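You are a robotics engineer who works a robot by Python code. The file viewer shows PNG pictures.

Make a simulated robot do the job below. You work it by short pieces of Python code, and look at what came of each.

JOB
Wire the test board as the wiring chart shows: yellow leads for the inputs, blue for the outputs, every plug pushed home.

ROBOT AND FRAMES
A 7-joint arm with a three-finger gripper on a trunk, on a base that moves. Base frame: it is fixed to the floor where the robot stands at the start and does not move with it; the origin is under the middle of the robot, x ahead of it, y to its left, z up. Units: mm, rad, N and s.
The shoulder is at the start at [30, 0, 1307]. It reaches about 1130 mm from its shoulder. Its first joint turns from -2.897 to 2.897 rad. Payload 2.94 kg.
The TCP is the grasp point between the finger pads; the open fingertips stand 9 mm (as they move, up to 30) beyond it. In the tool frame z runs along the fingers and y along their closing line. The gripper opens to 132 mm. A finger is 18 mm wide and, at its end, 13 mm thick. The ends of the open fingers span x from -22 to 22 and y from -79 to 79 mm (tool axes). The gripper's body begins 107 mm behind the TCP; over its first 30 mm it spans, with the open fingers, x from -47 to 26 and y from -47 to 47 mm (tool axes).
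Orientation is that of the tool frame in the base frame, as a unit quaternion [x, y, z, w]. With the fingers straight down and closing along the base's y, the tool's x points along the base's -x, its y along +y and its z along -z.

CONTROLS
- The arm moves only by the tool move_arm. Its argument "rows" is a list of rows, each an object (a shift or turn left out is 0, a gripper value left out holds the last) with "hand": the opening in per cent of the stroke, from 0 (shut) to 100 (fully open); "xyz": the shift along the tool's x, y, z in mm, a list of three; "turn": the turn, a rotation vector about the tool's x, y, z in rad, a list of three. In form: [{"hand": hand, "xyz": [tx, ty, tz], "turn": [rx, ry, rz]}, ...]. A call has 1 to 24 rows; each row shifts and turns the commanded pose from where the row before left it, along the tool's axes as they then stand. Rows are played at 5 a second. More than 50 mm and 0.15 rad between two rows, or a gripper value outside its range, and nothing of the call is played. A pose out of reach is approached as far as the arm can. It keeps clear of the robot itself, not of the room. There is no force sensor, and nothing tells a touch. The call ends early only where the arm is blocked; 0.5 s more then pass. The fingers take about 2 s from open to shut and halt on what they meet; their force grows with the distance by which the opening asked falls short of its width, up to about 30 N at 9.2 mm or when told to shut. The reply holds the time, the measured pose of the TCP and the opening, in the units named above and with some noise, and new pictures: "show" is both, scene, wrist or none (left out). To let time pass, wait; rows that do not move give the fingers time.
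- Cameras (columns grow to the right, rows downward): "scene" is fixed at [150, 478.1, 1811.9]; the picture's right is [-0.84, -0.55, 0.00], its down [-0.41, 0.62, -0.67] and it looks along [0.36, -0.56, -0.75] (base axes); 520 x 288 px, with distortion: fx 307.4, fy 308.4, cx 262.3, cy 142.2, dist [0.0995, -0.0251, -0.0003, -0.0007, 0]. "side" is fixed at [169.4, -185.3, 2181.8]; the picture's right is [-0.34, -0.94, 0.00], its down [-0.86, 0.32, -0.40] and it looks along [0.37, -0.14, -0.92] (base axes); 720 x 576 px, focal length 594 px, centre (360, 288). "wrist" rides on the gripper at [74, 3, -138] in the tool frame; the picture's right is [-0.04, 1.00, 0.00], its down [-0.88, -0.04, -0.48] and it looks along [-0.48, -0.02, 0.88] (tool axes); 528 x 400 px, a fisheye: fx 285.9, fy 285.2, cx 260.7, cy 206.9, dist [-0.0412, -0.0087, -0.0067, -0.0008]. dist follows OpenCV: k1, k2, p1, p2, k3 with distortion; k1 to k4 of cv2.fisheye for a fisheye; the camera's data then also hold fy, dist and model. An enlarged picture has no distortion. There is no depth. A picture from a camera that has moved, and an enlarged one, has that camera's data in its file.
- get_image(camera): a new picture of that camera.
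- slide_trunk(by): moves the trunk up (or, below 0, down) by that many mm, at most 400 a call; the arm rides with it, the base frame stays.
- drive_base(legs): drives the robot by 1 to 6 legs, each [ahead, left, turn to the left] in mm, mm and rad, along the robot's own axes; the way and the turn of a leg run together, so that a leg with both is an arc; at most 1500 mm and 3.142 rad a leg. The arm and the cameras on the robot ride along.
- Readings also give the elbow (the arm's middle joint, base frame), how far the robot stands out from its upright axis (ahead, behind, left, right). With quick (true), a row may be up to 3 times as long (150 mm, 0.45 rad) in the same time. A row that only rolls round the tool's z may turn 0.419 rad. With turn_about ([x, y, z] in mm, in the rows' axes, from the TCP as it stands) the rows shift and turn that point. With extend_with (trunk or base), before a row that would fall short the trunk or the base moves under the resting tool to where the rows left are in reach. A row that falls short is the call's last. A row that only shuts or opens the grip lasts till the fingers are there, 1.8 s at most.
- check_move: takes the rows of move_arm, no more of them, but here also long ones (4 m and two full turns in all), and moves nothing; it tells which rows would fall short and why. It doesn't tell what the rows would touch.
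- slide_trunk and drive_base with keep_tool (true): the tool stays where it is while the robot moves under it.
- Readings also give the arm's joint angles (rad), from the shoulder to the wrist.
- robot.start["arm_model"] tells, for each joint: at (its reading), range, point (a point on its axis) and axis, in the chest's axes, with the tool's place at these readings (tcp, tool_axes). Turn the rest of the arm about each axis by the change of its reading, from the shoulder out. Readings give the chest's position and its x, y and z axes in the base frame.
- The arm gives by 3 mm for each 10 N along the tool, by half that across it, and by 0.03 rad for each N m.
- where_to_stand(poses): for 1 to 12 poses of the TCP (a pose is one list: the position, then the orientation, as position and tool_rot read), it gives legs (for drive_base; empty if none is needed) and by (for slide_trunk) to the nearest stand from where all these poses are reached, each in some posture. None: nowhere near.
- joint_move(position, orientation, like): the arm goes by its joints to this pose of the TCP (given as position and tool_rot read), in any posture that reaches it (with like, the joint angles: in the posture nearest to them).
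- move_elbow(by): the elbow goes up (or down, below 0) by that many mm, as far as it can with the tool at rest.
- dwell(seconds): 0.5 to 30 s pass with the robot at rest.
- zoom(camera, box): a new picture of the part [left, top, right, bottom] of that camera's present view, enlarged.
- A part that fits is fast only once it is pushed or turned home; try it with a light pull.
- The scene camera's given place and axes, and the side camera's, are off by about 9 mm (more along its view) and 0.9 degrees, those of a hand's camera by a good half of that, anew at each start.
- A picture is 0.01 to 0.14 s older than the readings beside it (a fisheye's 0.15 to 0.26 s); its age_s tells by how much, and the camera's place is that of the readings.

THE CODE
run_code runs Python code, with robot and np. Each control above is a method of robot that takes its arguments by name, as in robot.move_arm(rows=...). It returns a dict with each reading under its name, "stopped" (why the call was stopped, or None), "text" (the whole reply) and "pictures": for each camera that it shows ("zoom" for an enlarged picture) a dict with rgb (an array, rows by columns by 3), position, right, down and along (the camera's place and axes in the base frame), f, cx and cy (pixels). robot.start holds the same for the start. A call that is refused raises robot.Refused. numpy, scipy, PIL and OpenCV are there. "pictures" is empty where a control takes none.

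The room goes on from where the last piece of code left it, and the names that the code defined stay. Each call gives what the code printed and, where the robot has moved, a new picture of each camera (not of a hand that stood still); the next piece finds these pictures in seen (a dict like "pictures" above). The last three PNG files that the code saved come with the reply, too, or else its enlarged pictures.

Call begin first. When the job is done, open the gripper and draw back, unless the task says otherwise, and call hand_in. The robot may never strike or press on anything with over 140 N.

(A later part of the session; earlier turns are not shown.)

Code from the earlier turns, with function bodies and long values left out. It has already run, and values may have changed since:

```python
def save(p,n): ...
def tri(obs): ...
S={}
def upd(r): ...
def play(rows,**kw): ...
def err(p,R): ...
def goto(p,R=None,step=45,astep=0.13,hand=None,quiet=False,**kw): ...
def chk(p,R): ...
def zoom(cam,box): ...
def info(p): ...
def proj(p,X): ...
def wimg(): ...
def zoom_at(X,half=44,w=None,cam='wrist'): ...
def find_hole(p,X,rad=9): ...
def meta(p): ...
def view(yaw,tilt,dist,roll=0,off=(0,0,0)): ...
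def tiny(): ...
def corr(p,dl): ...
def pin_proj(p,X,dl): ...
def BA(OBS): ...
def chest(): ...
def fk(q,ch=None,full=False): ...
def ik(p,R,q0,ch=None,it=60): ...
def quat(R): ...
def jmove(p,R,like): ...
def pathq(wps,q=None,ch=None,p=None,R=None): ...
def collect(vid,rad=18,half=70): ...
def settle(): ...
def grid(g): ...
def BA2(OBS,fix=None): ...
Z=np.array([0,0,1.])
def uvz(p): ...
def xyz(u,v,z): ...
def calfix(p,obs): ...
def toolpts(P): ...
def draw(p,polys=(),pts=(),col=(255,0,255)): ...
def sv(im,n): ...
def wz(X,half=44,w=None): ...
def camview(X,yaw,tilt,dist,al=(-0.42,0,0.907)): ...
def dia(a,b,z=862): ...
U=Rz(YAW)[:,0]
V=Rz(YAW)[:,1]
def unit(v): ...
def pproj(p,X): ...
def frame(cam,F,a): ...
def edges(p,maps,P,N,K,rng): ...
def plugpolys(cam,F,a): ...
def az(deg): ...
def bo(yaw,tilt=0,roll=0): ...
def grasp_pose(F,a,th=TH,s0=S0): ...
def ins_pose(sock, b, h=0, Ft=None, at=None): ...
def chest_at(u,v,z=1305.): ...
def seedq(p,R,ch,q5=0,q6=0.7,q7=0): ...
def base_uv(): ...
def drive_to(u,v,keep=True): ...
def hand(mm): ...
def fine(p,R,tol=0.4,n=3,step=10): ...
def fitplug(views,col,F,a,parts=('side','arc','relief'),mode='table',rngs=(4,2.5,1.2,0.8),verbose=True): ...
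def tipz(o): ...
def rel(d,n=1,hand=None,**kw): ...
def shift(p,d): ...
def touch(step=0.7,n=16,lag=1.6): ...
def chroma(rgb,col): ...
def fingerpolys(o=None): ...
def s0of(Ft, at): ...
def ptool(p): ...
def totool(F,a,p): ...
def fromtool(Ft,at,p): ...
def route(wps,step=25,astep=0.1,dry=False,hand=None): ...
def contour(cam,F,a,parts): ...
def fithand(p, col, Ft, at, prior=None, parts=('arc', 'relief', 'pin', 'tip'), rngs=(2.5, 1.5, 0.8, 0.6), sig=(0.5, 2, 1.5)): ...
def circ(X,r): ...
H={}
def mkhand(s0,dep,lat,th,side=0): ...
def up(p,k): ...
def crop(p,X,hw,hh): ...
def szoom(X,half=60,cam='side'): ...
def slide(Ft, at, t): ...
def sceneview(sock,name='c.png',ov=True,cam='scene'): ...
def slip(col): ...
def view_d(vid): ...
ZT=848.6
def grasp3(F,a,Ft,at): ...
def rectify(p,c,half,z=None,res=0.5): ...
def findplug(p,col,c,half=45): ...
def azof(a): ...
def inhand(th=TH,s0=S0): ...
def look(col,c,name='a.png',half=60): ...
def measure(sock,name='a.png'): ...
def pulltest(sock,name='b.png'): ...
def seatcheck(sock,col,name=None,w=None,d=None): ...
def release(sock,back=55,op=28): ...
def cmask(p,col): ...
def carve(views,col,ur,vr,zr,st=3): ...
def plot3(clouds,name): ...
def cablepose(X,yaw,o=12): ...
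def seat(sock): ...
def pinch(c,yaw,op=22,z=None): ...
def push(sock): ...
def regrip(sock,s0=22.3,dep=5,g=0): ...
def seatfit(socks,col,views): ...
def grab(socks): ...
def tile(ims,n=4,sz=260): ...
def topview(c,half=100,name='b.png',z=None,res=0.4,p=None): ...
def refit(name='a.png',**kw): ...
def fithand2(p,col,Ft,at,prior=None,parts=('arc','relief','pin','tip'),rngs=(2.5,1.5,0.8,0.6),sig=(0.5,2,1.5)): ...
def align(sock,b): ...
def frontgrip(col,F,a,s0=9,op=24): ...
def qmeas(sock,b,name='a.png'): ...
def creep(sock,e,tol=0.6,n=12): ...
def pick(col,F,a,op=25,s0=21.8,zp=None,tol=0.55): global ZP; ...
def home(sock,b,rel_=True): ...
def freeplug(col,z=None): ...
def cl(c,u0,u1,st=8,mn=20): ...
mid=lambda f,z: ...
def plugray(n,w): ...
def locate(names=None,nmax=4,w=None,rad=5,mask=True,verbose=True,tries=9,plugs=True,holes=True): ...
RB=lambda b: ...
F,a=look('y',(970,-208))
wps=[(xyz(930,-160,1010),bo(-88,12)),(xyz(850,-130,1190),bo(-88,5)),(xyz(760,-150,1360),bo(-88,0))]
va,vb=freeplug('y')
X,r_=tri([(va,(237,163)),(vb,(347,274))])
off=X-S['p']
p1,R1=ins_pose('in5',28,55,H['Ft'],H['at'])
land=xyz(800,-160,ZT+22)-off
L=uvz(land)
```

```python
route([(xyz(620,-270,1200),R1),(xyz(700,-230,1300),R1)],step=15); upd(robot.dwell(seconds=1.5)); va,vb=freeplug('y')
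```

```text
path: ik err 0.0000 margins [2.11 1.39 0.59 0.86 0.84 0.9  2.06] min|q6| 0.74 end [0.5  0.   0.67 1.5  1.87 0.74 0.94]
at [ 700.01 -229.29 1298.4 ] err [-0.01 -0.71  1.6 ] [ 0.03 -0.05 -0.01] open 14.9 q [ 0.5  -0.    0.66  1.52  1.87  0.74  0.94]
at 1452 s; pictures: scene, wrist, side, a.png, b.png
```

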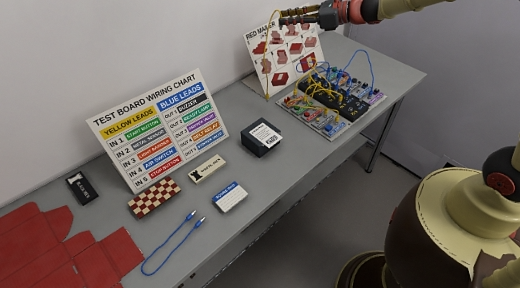

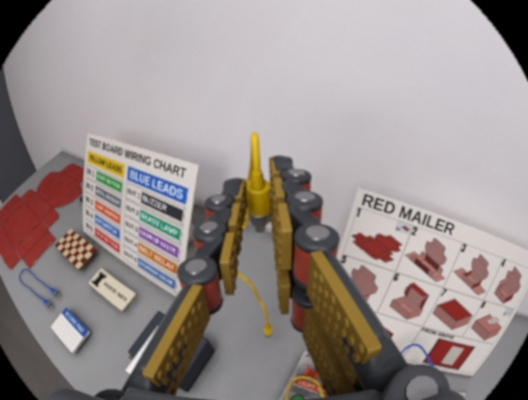

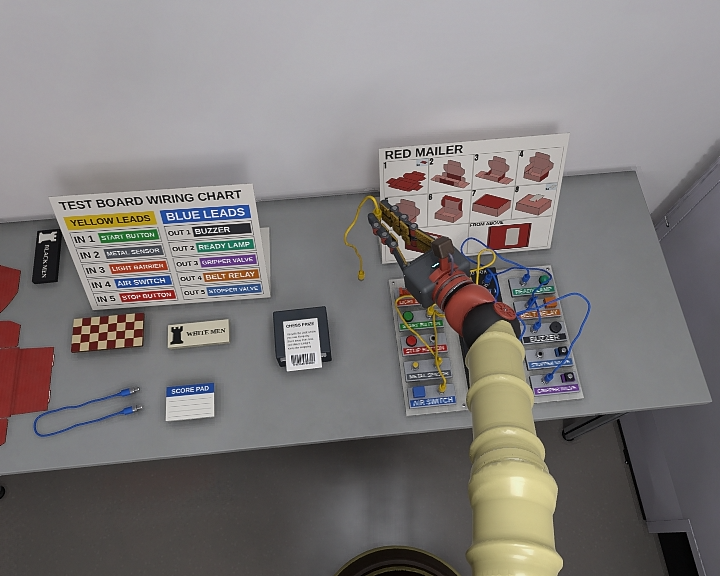

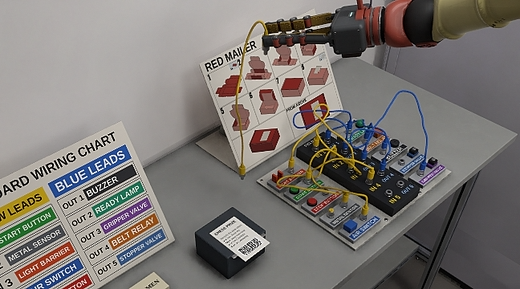

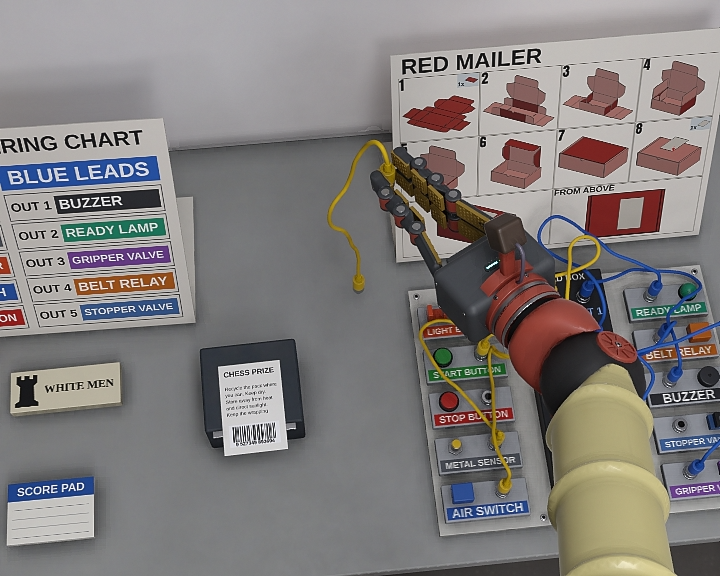

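```python
drive_to(60,-200)
wps=[(xyz(720,-190,1330),bo(-150,-35)),(xyz(740,-185,1330),bo(-150,10))]
Q=route(wps+[(xyz(740,-185,1250),bo(-150,15)),(xyz(870,-130,1130),bo(-150,15)),(xyz(830,-100,1000),bo(-150,15)),(xyz(790,-110,886),bo(-150,15))],dry=True)
```

```text
base [  54.25 -199.59] tool [ 697.84 -228.09 1298.  ] [ 0.65 -0.29  0.72  1.83  1.82  0.88  0.88]
path: ik err 0.1926 margins [2.24 0.1  0.   0.   1.16 0.   0.25] min|q6| 0.67 end [ 0.11  1.96 -0.45  0.03 -0.1   2.01  2.75]
at 1456 s; pictures: scene, wrist, side
```

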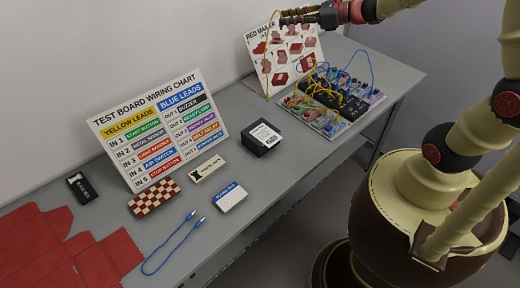

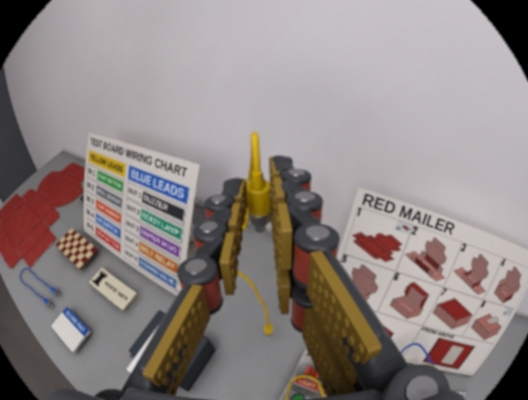

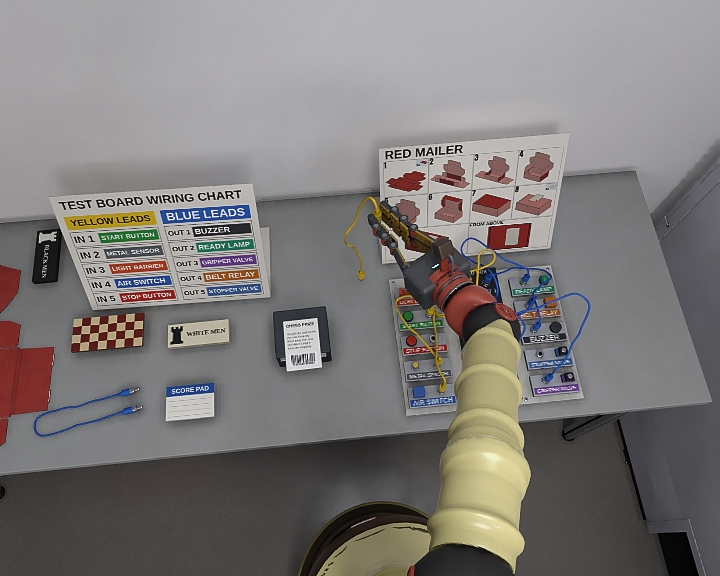

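```python
wps=[(xyz(730,-190,1330),bo(-110,-35)),(xyz(760,-150,1340),bo(-50,0)),(xyz(800,-130,1335),bo(0,12))]
rest=[(xyz(900,-110,1290),bo(0,15)),(xyz(880,-115,1255),bo(0,15)),(xyz(780,-140,1150),bo(0,15)),(xyz(820,-160,1000),bo(0,15)),(xyz(890,-170,890),bo(0,15))]
Q=route(wps+rest,dry=True)
if Q[:,7].max()<0.01:
    route(wps,astep=0.08); upd(robot.dwell(seconds=1.5)); va,vb=freeplug('y')
```

```text
path: ik err 0.0001 margins [2.21 1.22 0.56 0.67 1.17 0.41 1.46] min|q6| 0.63 end [ 0.23  0.81  0.47  0.96 -0.01  0.63  0.04]
path: ik err 0.0000 margins [2.21 1.22 0.6  0.77 1.17 0.41 1.46] min|q6| 0.87 end [ 0.16  0.4   0.2   1.   -0.02  1.34  0.1 ]
at [ 800.12 -131.18 1335.9 ] err [-0.12  1.18 -0.9 ] [0.03 0.27 0.15] open 14.9 q [ 0.17  0.37  0.2   1.02 -0.02  1.33  0.09]
at 1468 s; pictures: scene, wrist, side, a.png, b.png
```

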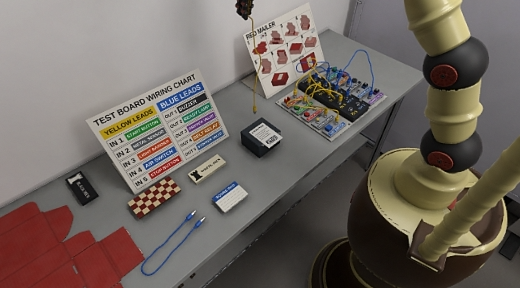

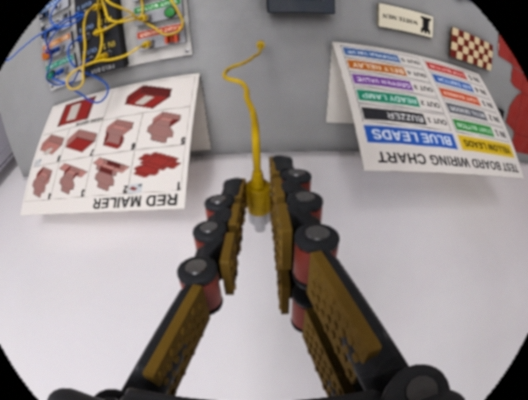

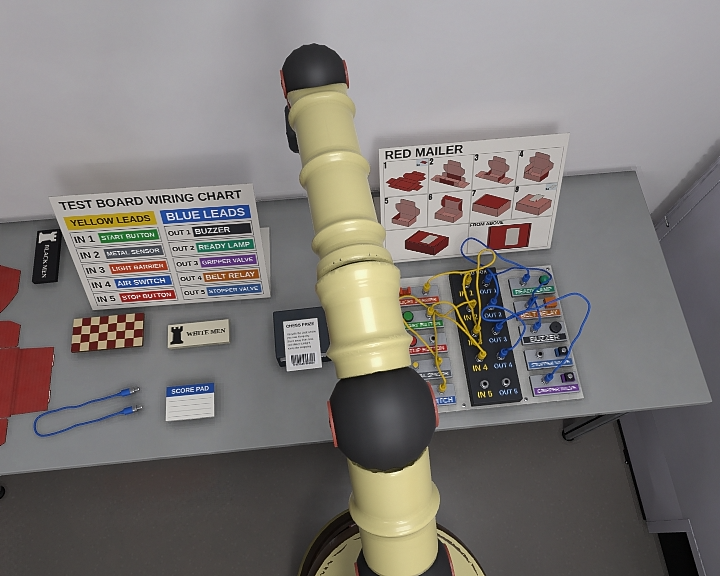

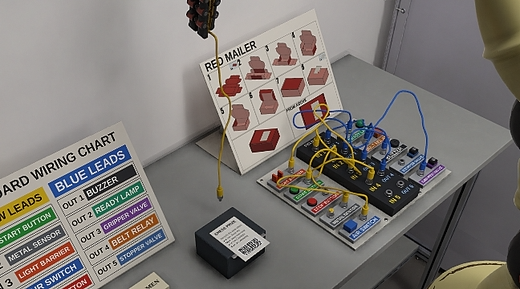

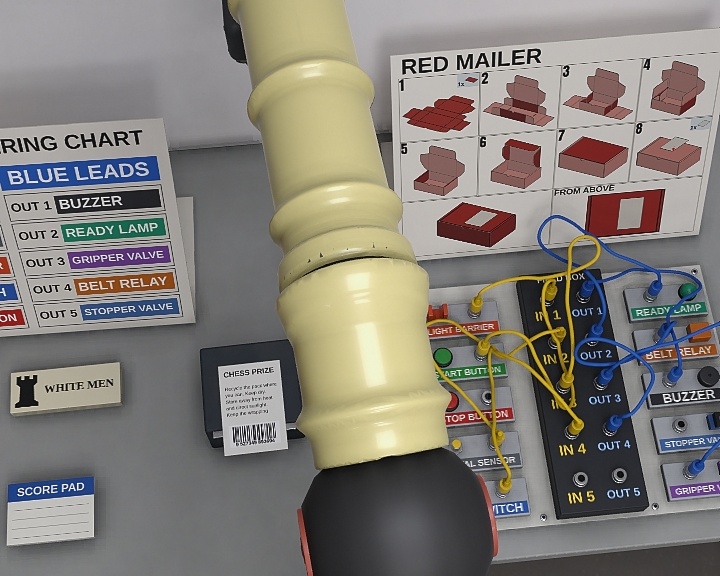

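```python
Rg=bo(0,15)
route([(xyz(900,-110,1290),Rg)],step=15); upd(robot.dwell(seconds=1.0))
route([(xyz(900,-110,1250),Rg),(xyz(850,-115,1235),Rg),(xyz(790,-130,1150),Rg),(xyz(820,-150,1000),Rg),(xyz(880,-165,905),Rg)],step=12); settle()
rel(Z*(885-S['p'][2]),4); settle(); upd(robot.move_arm(rows=[{'hand':hand(27)}])); rel(Z*100,5); settle()
topview((830,-130),130,'b.png'); save(szoom(xyz(820,-150,860),60,cam='scene'),'a.png')
```

```text
path: ik err 0.0001 margins [2.7  1.37 0.57 0.69 2.84 0.66 2.89] min|q6| 1.32 end [ 0.15  0.69  0.12  0.72 -0.03  1.34  0.11]
at [ 901.34 -108.07 1287.9 ] err [-1.34 -1.93  2.1 ] [-0.01 -0.18 -0.16] open 14.9 q [ 0.15  0.68  0.12  0.73 -0.03  1.34  0.11]
path: ik err 0.0001 margins [2.64 1.32 0.63 0.77 2.83 0.76 2.88] min|q6| 0.62 end [ 0.22  0.74  0.49  1.02 -0.01  0.62  0.04]
at [ 874.86 -166.96  907.7 ] err [ 5.14  1.96 -2.7 ] [-0.01 -0.18 -0.16] open 14.9 q [ 0.22  0.72  0.49  1.05 -0.01  0.61  0.04]
at 1487 s; pictures: scene, wrist, side, b.png, a.png
```

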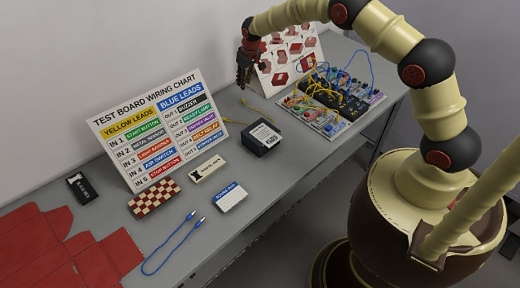

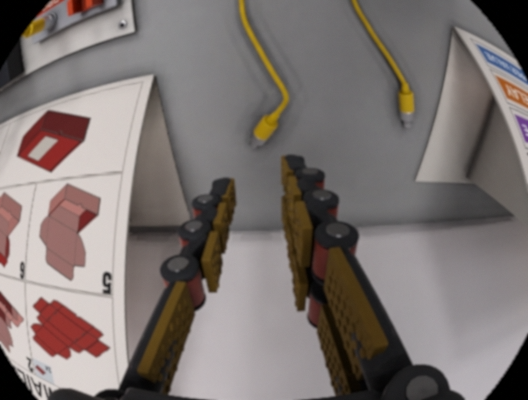

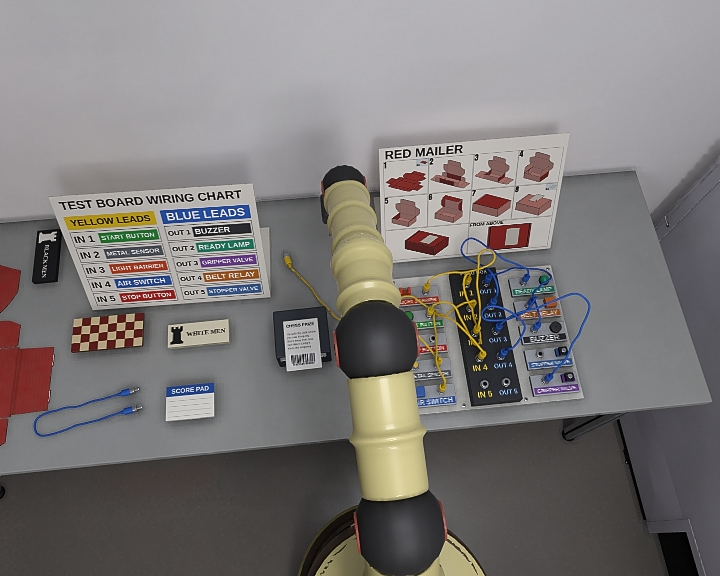

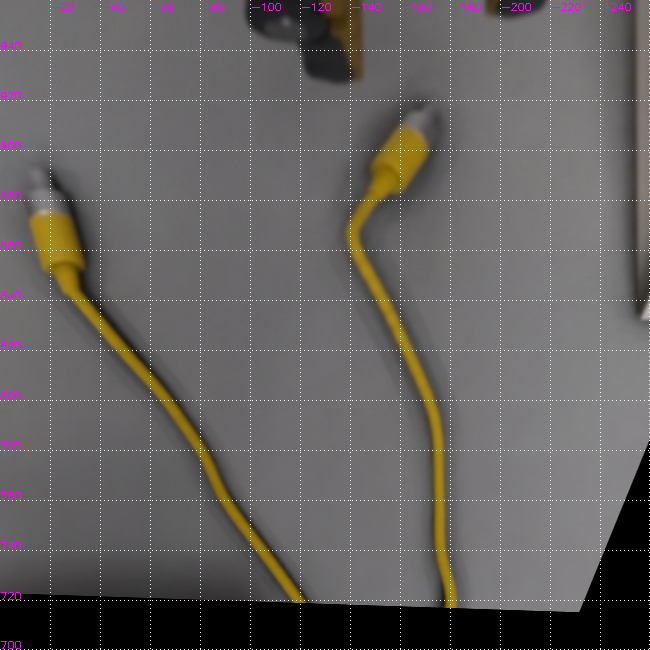

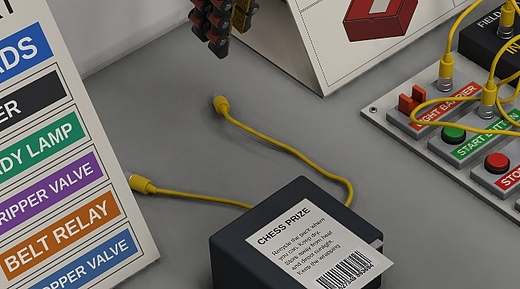

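```python
p,R=cablepose(xyz(782,-80.5,0),26,16)
route([(p+Z*90-V*15,R),(p+Z*50,R)],hand=hand(16)); goto(p+Z*10,R,step=15,quiet=True); settle(); save(wz(toolpts([0,0,32])[0],60),'a.png')
rel(Z*(p[2]-0.5-S['p'][2]),3); settle(); upd(robot.move_arm(rows=[{'hand':hand(2.5)}])); settle(); print(S['o'],uvz(S['p']))
goto(S['p']+Z*2-V*42-U*5,bo(8,0),step=8,quiet=True); settle()
upd(robot.move_arm(rows=[{'hand':hand(15)}])); rel(Z*60,4); goto(xyz(870,-130,1000),bo(5,10),hand=hand(30),quiet=True); settle(); topview((840,-130),120,'b.png')
```

```text
path: ik err 0.0000 margins [2.65 1.41 0.9  1.05 2.85 1.08 2.68] min|q6| 0.75 end [ 0.1   0.65  0.47  1.14  0.    0.87 -0.3 ]
at [785.9 -79.8 928.6] err [-4.59 -2.71  0.92] [0.09 0.24 0.11] open 15.5 q [ 0.1   0.66  0.47  1.13  0.    0.87 -0.29]
1.8 [777.56 -83.14 879.3 ]
at 1501 s; pictures: scene, wrist, side, a.png, b.png
```

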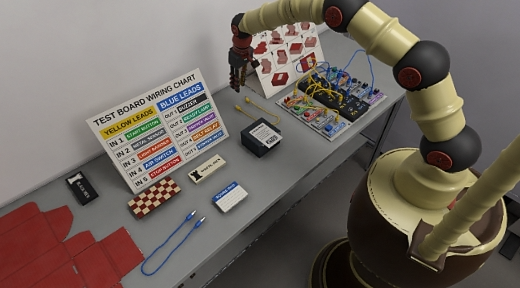

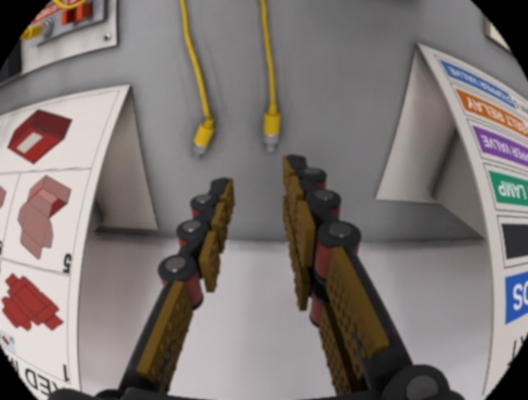

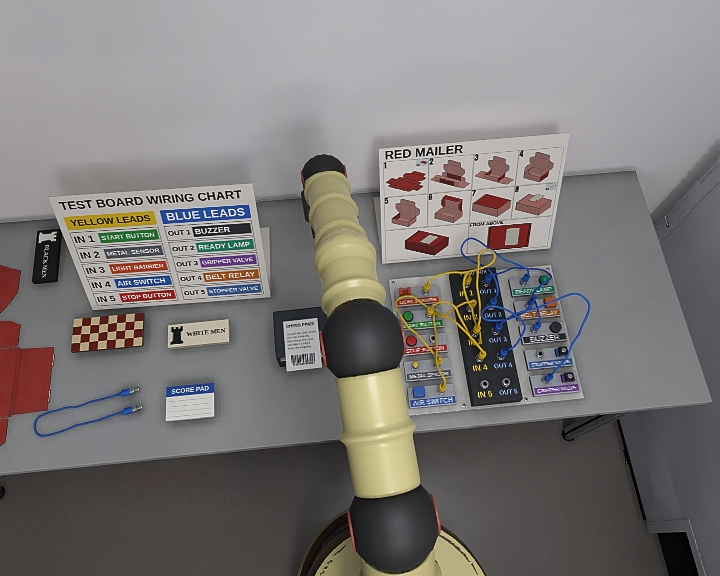

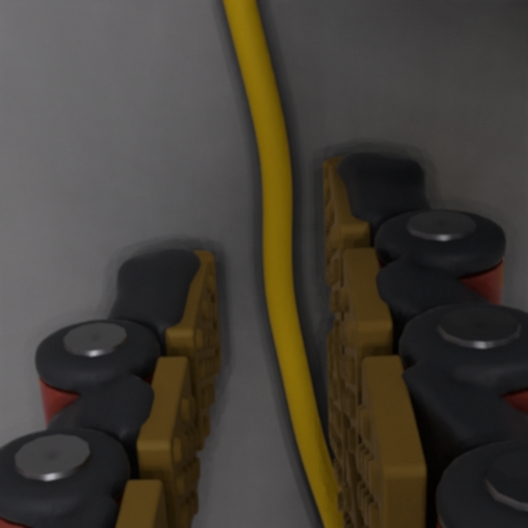

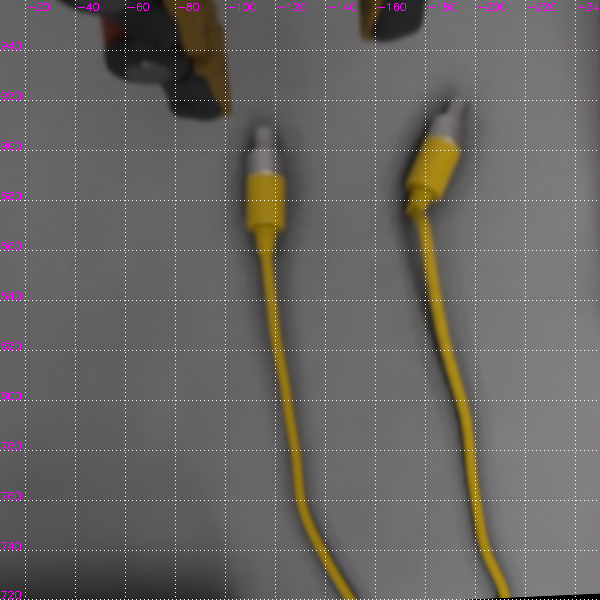

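```python
route([(xyz(760,-200,1120),bo(0,0)),(xyz(720,-330,1130),bo(0,0))]); settle(); v1=wz(xyz(620,-345,900),85); save(v1,'a.png')
route([(xyz(630,-230,1100),bo(90,0))]); settle(); v2=wz(xyz(620,-345,900),95); save(v2,'b.png')
route([(xyz(800,-100,1110),bo(20,0))]); settle()
s1=szoom(xyz(620,-345,900),50,cam='side'); s2=szoom(xyz(620,-345,900),35,cam='scene'); save(s2,'c.png')
c=carve([v1,v2,s2],'y',(560,700),(-400,-270),(872,1000),1.5); cl(c,576,680)
```

```text
path: ik err 0.0000 margins [2.39 1.44 0.84 1.04 2.86 0.88 2.78] min|q6| 0.90 end [ 0.48  0.34  0.4   1.29  0.    1.11 -0.22]
at [ 720.66 -331.03 1132.  ] err [-0.66  1.03 -2.  ] [ 0.27  0.31 -0.17] open 30.0 q [ 0.47  0.33  0.4   1.3   0.    1.1  -0.22]
path: ik err 0.0001 margins [2.39 1.56 0.86 0.97 2.86 0.91 1.36] min|q6| 0.94 end [ 0.33  0.1   0.52  1.59  0.    0.94 -1.64]
at [ 631.05 -227.84 1101.  ] err [-1.05 -2.16 -1.  ] [ 0.14 -0.18 -0.05] open 30.0 q [ 0.32  0.1   0.51  1.59  0.    0.94 -1.63]
path: ik err 0.0000 margins [2.55 1.49 0.78 1.01 2.86 0.82 1.46] min|q6| 0.96 end [ 0.13  0.56  0.32  1.06  0.    1.19 -0.22]
at [ 800.4  -100.06 1110.7 ] err [-0.4   0.06 -0.7 ] [-0.02  0.34 -0.14] open 30.0 q [ 0.13  0.55  0.33  1.08  0.    1.17 -0.22]
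576 [([583, -338, 997], 24), ([580, -343, 907], 277)]
584 [([588, -349, 893], 84), ([588, -347, 908], 66), ([588, -335, 917], 47), ([589, -334, 904], 69)]
592 [([597, -336, 982], 60), ([596, -350, 888], 80), ([596, -348, 903], 57), ([596, -329, 904], 59), ([596, -330, 917], 35)]
600 [([604, -324, 905], 81), ([604, -325, 916], 46), ([604, -351, 883], 83), ([604, -350, 898], 60)]
608 [([612, -319, 909], 115), ([612, -353, 878], 76), ([612, -351, 894], 49)]
616 [([621, -395, 955], 63), ([622, -398, 940], 30), ([620, -354, 875], 76), ([620, -353, 888], 55), ([620, -314, 905], 76), ([620, -314, 918], 44)]
624 [([631, -395, 930], 64), ([628, -393, 952], 299), ([627, -355, 873], 33), ([628, -354, 882], 66), ([628, -308, 905], 89), ([628, -309, 926], 47)]
632 [([636, -392, 927], 125), ([637, -386, 951], 114), ([637, -382, 967], 65), ([637, -356, 876], 62), ([636, -300, 905], 87)]
640 [([644, -294, 904], 68), ([644, -356, 874], 51), ([644, -378, 946], 107)]
648 [([652, -356, 874], 52), ([653, -398, 951], 115), ([653, -369, 940], 191), ([652, -289, 905], 74)]
656 [([660, -397, 949], 133), ([661, -352, 971], 169), ([661, -356, 875], 52), ([660, -367, 918], 330), ([661, -354, 899], 28), ([661, -284, 905], 54)]
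664 [([668, -348, 965], 112), ([668, -356, 882], 127), ([667, -367, 890], 61), ([668, -361, 919], 99), ([669, -392, 945], 260), ([670, -380, 905], 394), ([668, -281, 905], 49)]
672 [([676, -369, 915], 3047), ([676, -278, 903], 55)]
at 1513 s; pictures: scene, wrist, side, a.png, b.png, c.png
```

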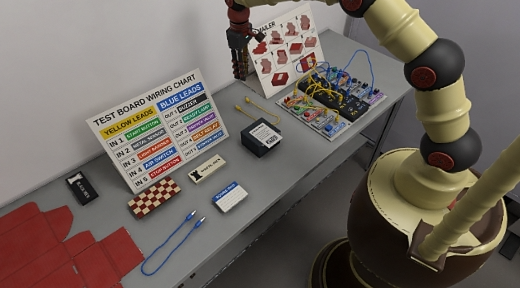

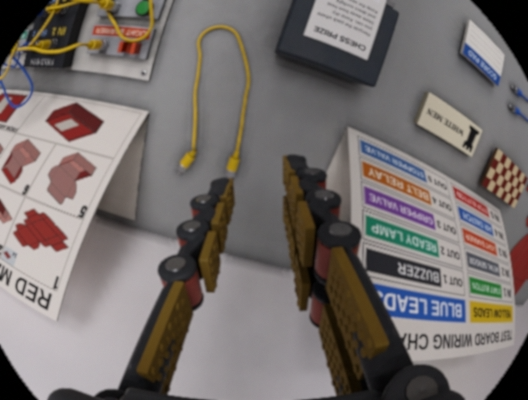

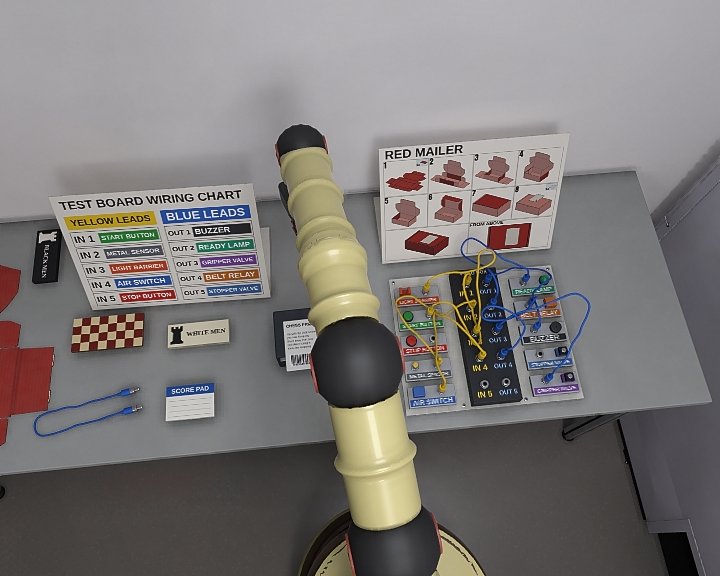

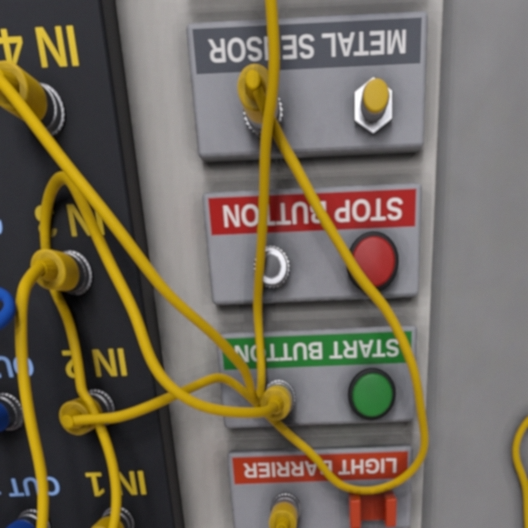

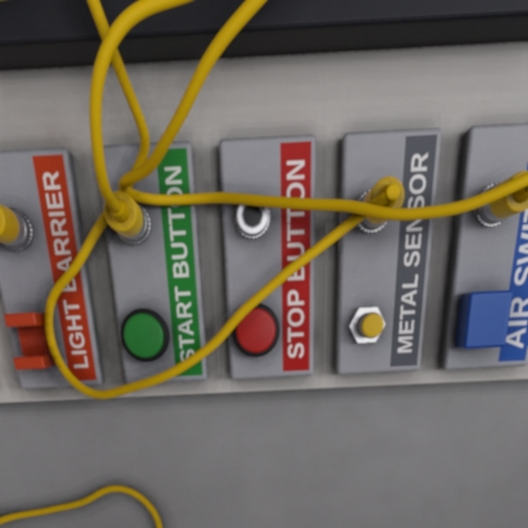

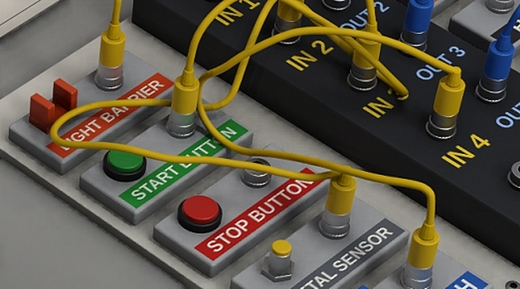

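```python
R=bo(-172,0); c0=(614,-351.5)
wps=[(xyz(680,-250,1130),bo(-70,0)),(xyz(c0[0],c0[1],1100),R),(xyz(c0[0],c0[1],950),R)]
Q=route(wps+[(xyz(c0[0],-392,900),R)],dry=True)
if Q[:,7].max()<0.01:
    route(wps,hand=hand(15)); settle(); save(wz(xyz(614,-351,892),70),'a.png'); save(szoom(xyz(620,-345,900),35,cam='scene'),'b.png')
```

```text
path: ik err 0.0000 margins [2.24 1.53 0.79 0.98 2.86 0.84 0.3 ] min|q6| 0.60 end [0.63 0.37 0.67 1.51 0.01 0.6  2.63]
path: ik err 0.0000 margins [2.3  1.53 0.79 0.98 2.86 0.84 0.3 ] min|q6| 0.66 end [0.56 0.27 0.64 1.57 0.01 0.66 2.7 ]
at [ 613.24 -351.27  948.5 ] err [ 0.76 -0.23  1.5 ] [-0.23  0.01  0.24] open 14.6 q [0.55 0.26 0.64 1.58 0.01 0.66 2.71]
at 1523 s; pictures: scene, wrist, side, a.png, b.png
```

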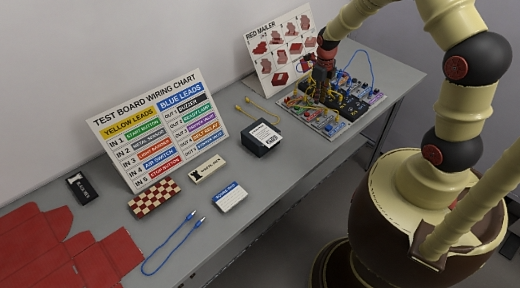

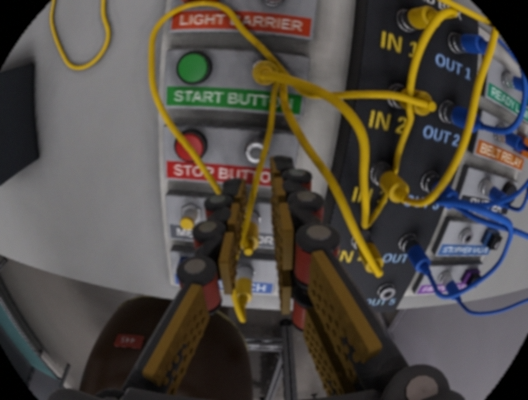

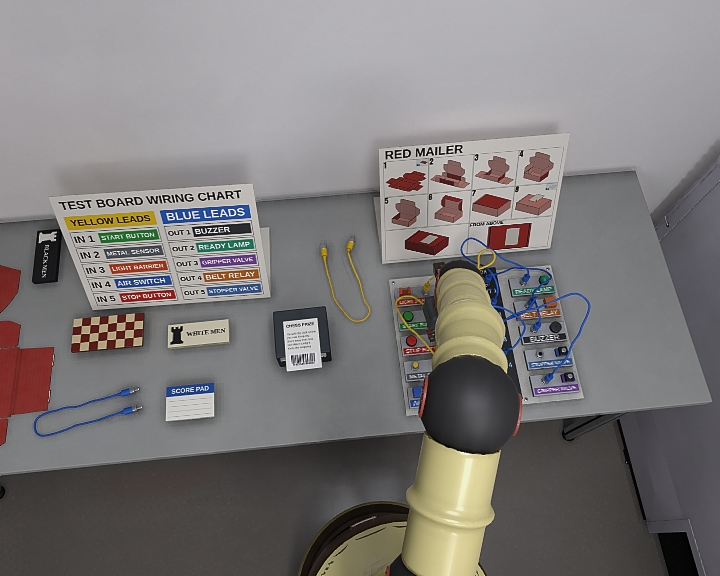

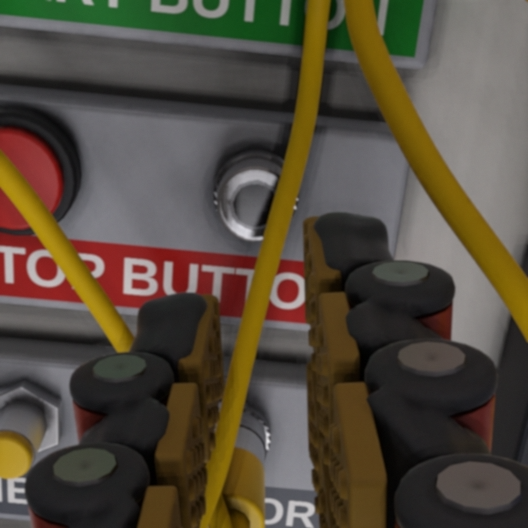

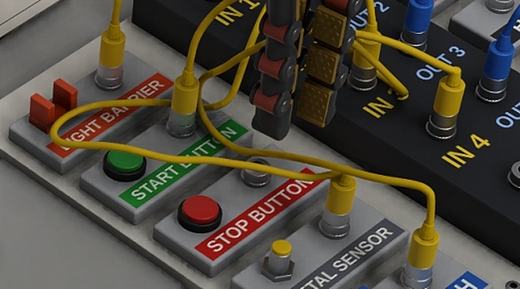

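```python
rel(Z*(913.5-S['p'][2]),5); settle(); upd(robot.move_arm(rows=[{'hand':hand(2.5)}])); settle(); print(S['o'],uvz(S['p']))
rel(Z*24,3); goto(xyz(616,-391,938),bo(-178,0),step=8,quiet=True); settle(); save(szoom(xyz(620,-365,900),35,cam='scene'),'a.png')
rel(-Z*36,5); settle(); print(uvz(S['p']))
upd(robot.move_arm(rows=[{'hand':hand(10)}])); settle(); rel(Z*100,7); goto(xyz(640,-300,1100),bo(-140,0),quiet=True); settle()
save(szoom(xyz(620,-365,900),35,cam='scene'),'b.png')
route([(xyz(700,-320,1120),bo(-60,0)),(xyz(720,-330,1120),bo(0,0))]); settle(); save(wz(xyz(620,-355,900),85),'c.png')
```

```text
3.3 [ 611.55 -352.73  914.7 ]
[ 616.23 -390.84  904.2 ]
path: ik err 0.0001 margins [2.39 1.62 0.85 1.04 2.86 0.91 0.84] min|q6| 0.96 end [ 0.47  0.36  0.4   1.29  0.    1.09 -0.22]
at [ 721.55 -329.26 1118.8 ] err [-1.55 -0.74  1.2 ] [-0.04 -0.34  0.18] open 10.0 q [ 0.47  0.34  0.4   1.3  -0.    1.09 -0.21]
at 1544 s; pictures: scene, wrist, side, a.png, b.png, c.png
```

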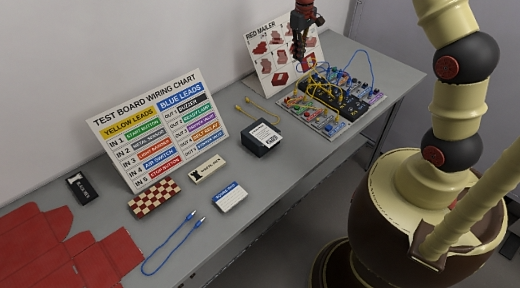

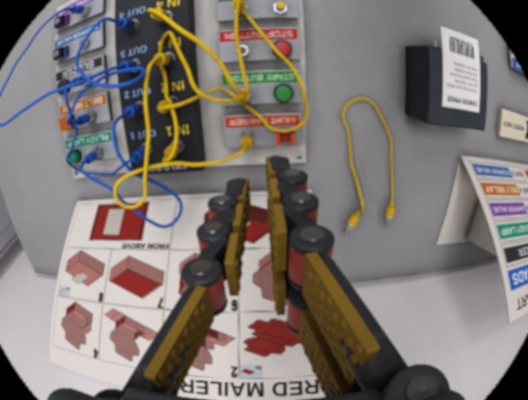

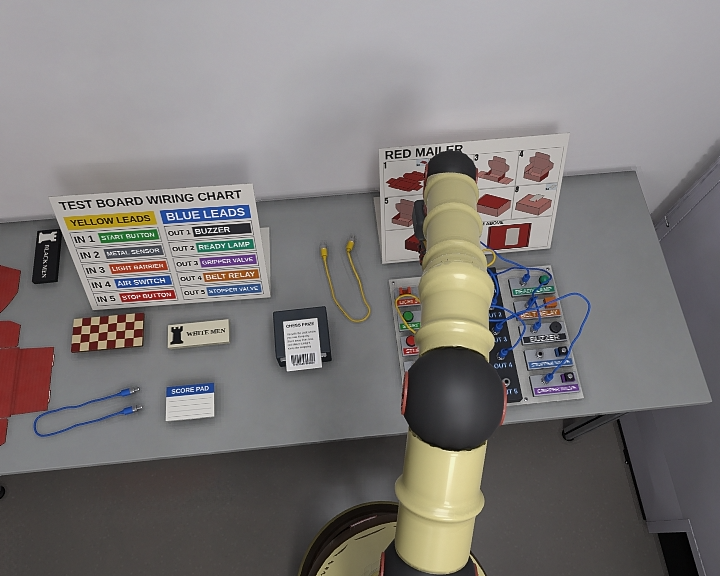

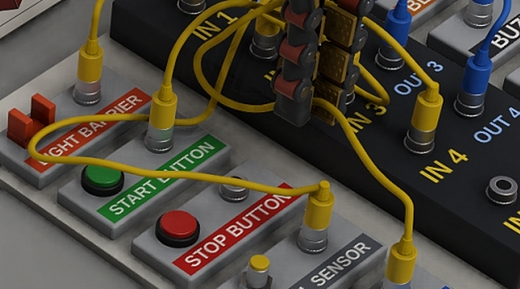

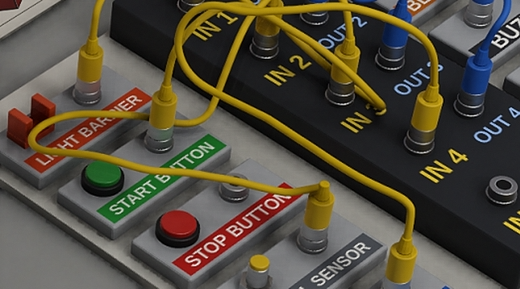

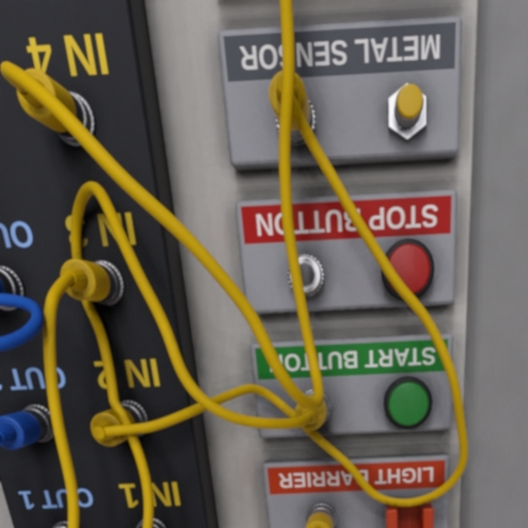

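```python
route([(xyz(800,-170,1100),bo(0,0)),(xyz(865,-118,985),bo(0,10))],hand=hand(25)); settle()
F,a=look('y',(880,-116)); pick('y',F,a); HF=(H['Ft'].copy(),H['at'].copy())
wps=[(xyz(830,-130,1020),bo(0,10)),(xyz(800,-150,1200),bo(0,0)),(xyz(760,-150,1360),bo(10,0))]
route(wps,step=20); settle()
```

```text
path: ik err 0.0000 margins [2.44 1.37 0.79 1.   2.84 0.85 2.84] min|q6| 0.83 end [ 0.16  0.69  0.41  1.03 -0.02  0.83  0.12]
at [ 865.02 -118.59  986.9 ] err [-0.02  0.59 -1.9 ] [-0.18  0.2  -0.01] open 25.1 q [ 0.16  0.67  0.41  1.05 -0.02  0.83  0.11]
fit [ 893.93 -115.07  856.  ] az 0.1 el 0.0 n 44 med res 0.02
path: ik err 0.0000 margins [2.71 1.36 0.9  1.03 2.82 1.3  2.87] min|q6| 0.60 end [ 0.15  0.7   0.49  1.09 -0.04  0.6   0.14]
at [ 863.07 -117.44  914.5 ] err [ 0.11  0.81 -0.89] [ 0.31 -0.1   0.23] open 25.1 q [ 0.15  0.69  0.5   1.1  -0.06  0.59  0.15]
before closing [22.45  1.9   1.51] z 884.5
before closing [20.47  1.9  -0.22] z 885.1
before closing [21.62  1.9  -1.29] z 883.3
hand: s0,depth,lat [22.98  3.5  -0.35] theta 16.0 side -0.2 score 0.98 open 14.9
path: ik err 0.0000 margins [2.66 1.42 0.56 0.88 2.83 0.37 2.89] min|q6| 0.66 end [ 0.2   0.48  0.11  0.91  0.    1.64 -0.12]
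at [ 763.69 -148.63 1361.3 ] err [-3.69 -1.37 -1.3 ] [-0.   -0.11  0.18] open 14.9 q [ 0.2   0.49  0.1   0.9   0.    1.65 -0.11]
at 1568 s; pictures: scene, wrist, side, a.png, b.png
```

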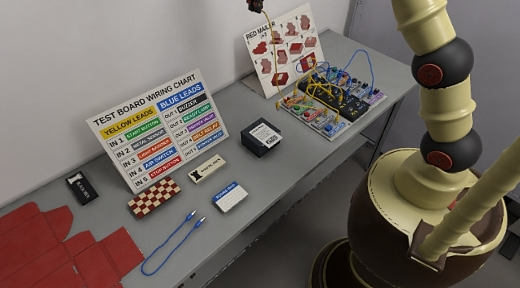

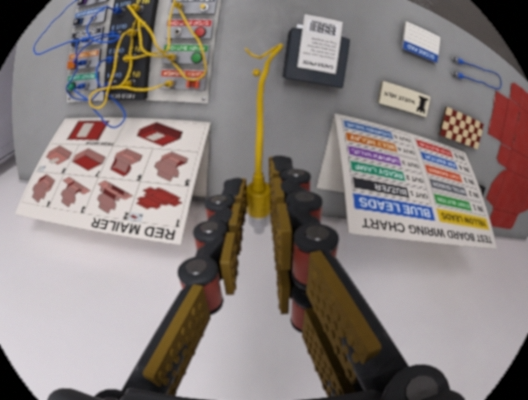

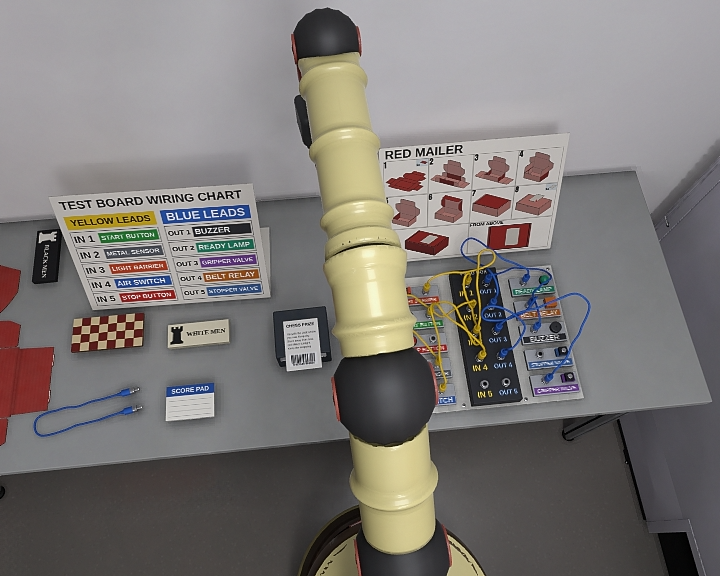

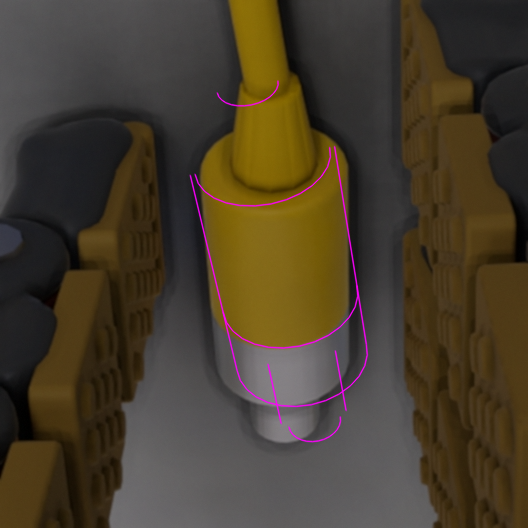

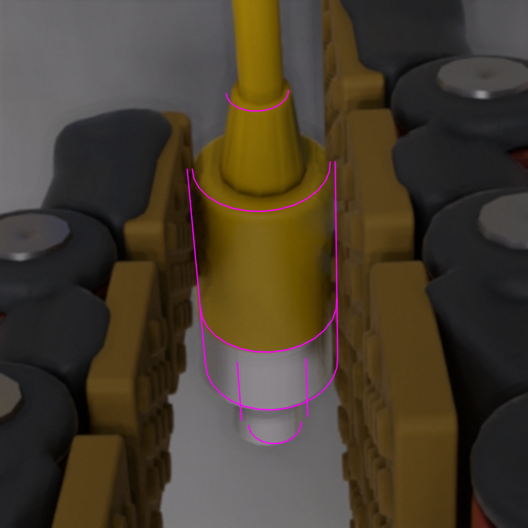

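```python
Rg=bo(0,15)
route([(xyz(880,-150,1295),Rg)],step=15); upd(robot.dwell(seconds=1.0))
route([(xyz(880,-150,1250),Rg),(xyz(835,-150,1235),Rg),(xyz(780,-135,1150),Rg),(xyz(810,-110,1000),Rg),(xyz(860,-100,905),Rg)],step=12); settle()
rel(Z*(885-S['p'][2]),4); settle(); upd(robot.move_arm(rows=[{'hand':hand(27)}])); rel(Z*90,5); settle()
topview((840,-130),120,'b.png'); F,a=look('y',(875,-100)); print(uvz(F),azof(a))
```

```text
path: ik err 0.0000 margins [2.66 1.46 0.56 0.8  2.85 0.44 2.93] min|q6| 1.29 end [ 0.2   0.6   0.15  0.84 -0.01  1.29  0.06]
at [ 878.05 -151.4  1293.2 ] err [1.95 1.4  1.8 ] [-0.18 -0.04 -0.53] open 14.9 q [ 0.2   0.57  0.15  0.86 -0.01  1.29  0.05]
path: ik err 0.0001 margins [2.66 1.35 0.66 0.88 2.81 0.82 2.83] min|q6| 0.59 end [ 0.13  0.71  0.5   1.08 -0.06  0.59  0.17]
at [ 860.43 -100.88  905.  ] err [-0.43  0.88  0.  ] [0.18 0.16 0.45] open 14.9 q [ 0.13  0.7   0.5   1.1  -0.07  0.58  0.2 ]
fit [ 894.67 -105.94  856.  ] az -7.6 el 0.0 n 44 med res 0.09
[ 894.67 -105.94  856.  ] -7.579684396766027
at 1589 s; pictures: scene, wrist, side, b.png, a.png
```

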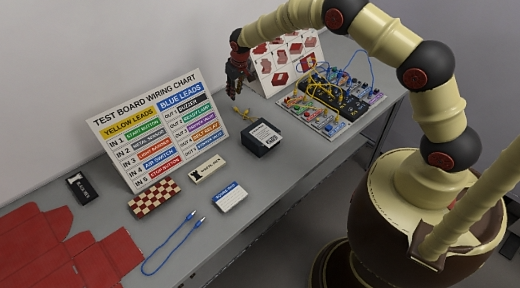

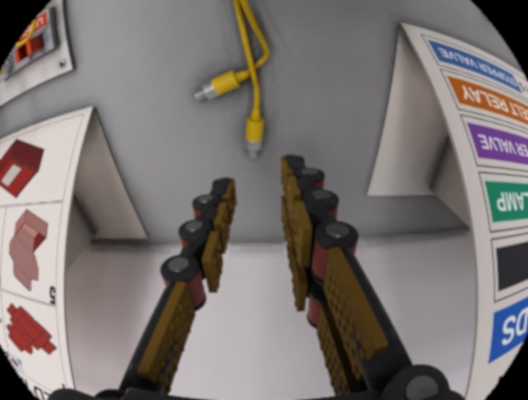

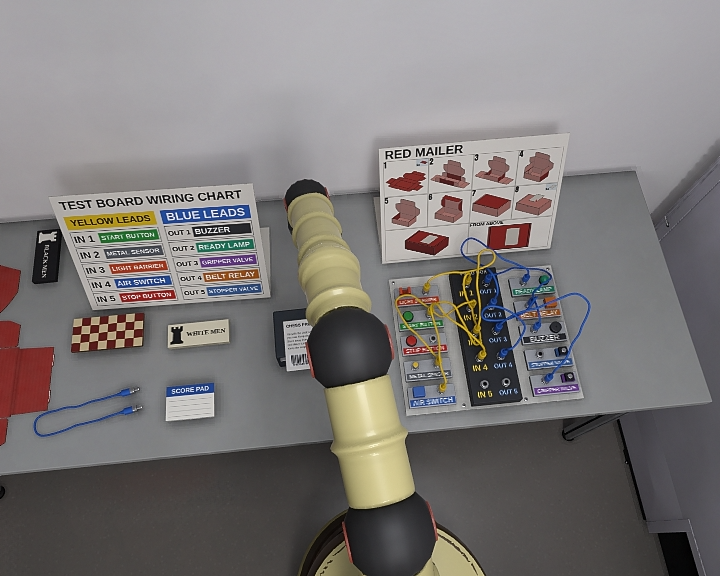

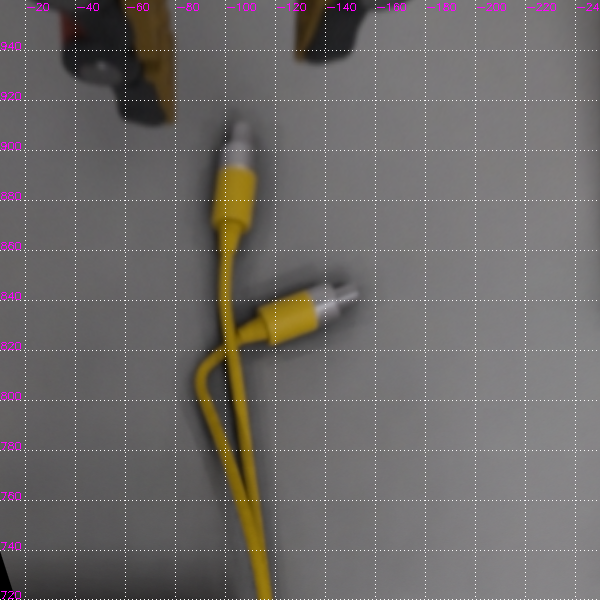

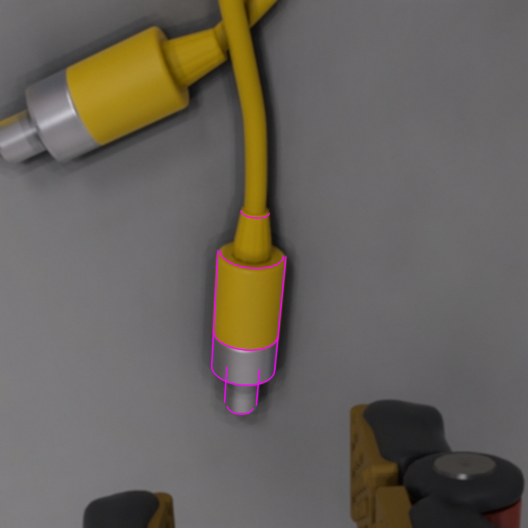

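```python
def pick2(col,F,a,op=25,tries=3):
    for k in range(tries):
        pick(col,F,a,op=op,s0=21.7,tol=0.7); g=s0of(H['Ft'],H['at'])[0]
        if 20.95<g<22.35: return True
        if k==tries-1: return False
        rel(-Z*29.5,3); settle(); upd(robot.move_arm(rows=[{'hand':hand(op)}])); rel(Z*30,3); settle()
        F,a=look(col,uvz(F-a*16)[:2])
ok=pick2('y',F,a); print(ok); HF=(H['Ft'].copy(),H['at'].copy())
```

```text
path: ik err 0.0000 margins [2.74 1.35 0.93 1.04 2.75 1.36 2.65] min|q6| 0.61 end [ 0.12  0.71  0.48  1.07 -0.12  0.61  0.35]
at [ 864.3  -105.57  910.7 ] err [-0.21  2.19  2.91] [-0.1  -0.12 -0.03] open 25.2 q [ 0.12  0.71  0.49  1.08 -0.11  0.61  0.35]
before closing [21.83  1.9  -1.16] z 884.3
hand: s0,depth,lat [21.21  3.49 -0.33] theta 15.9 side -0.2 score 0.63 open 14.9
True
at 1597 s; pictures: scene, wrist, side, a.png, b.png
```

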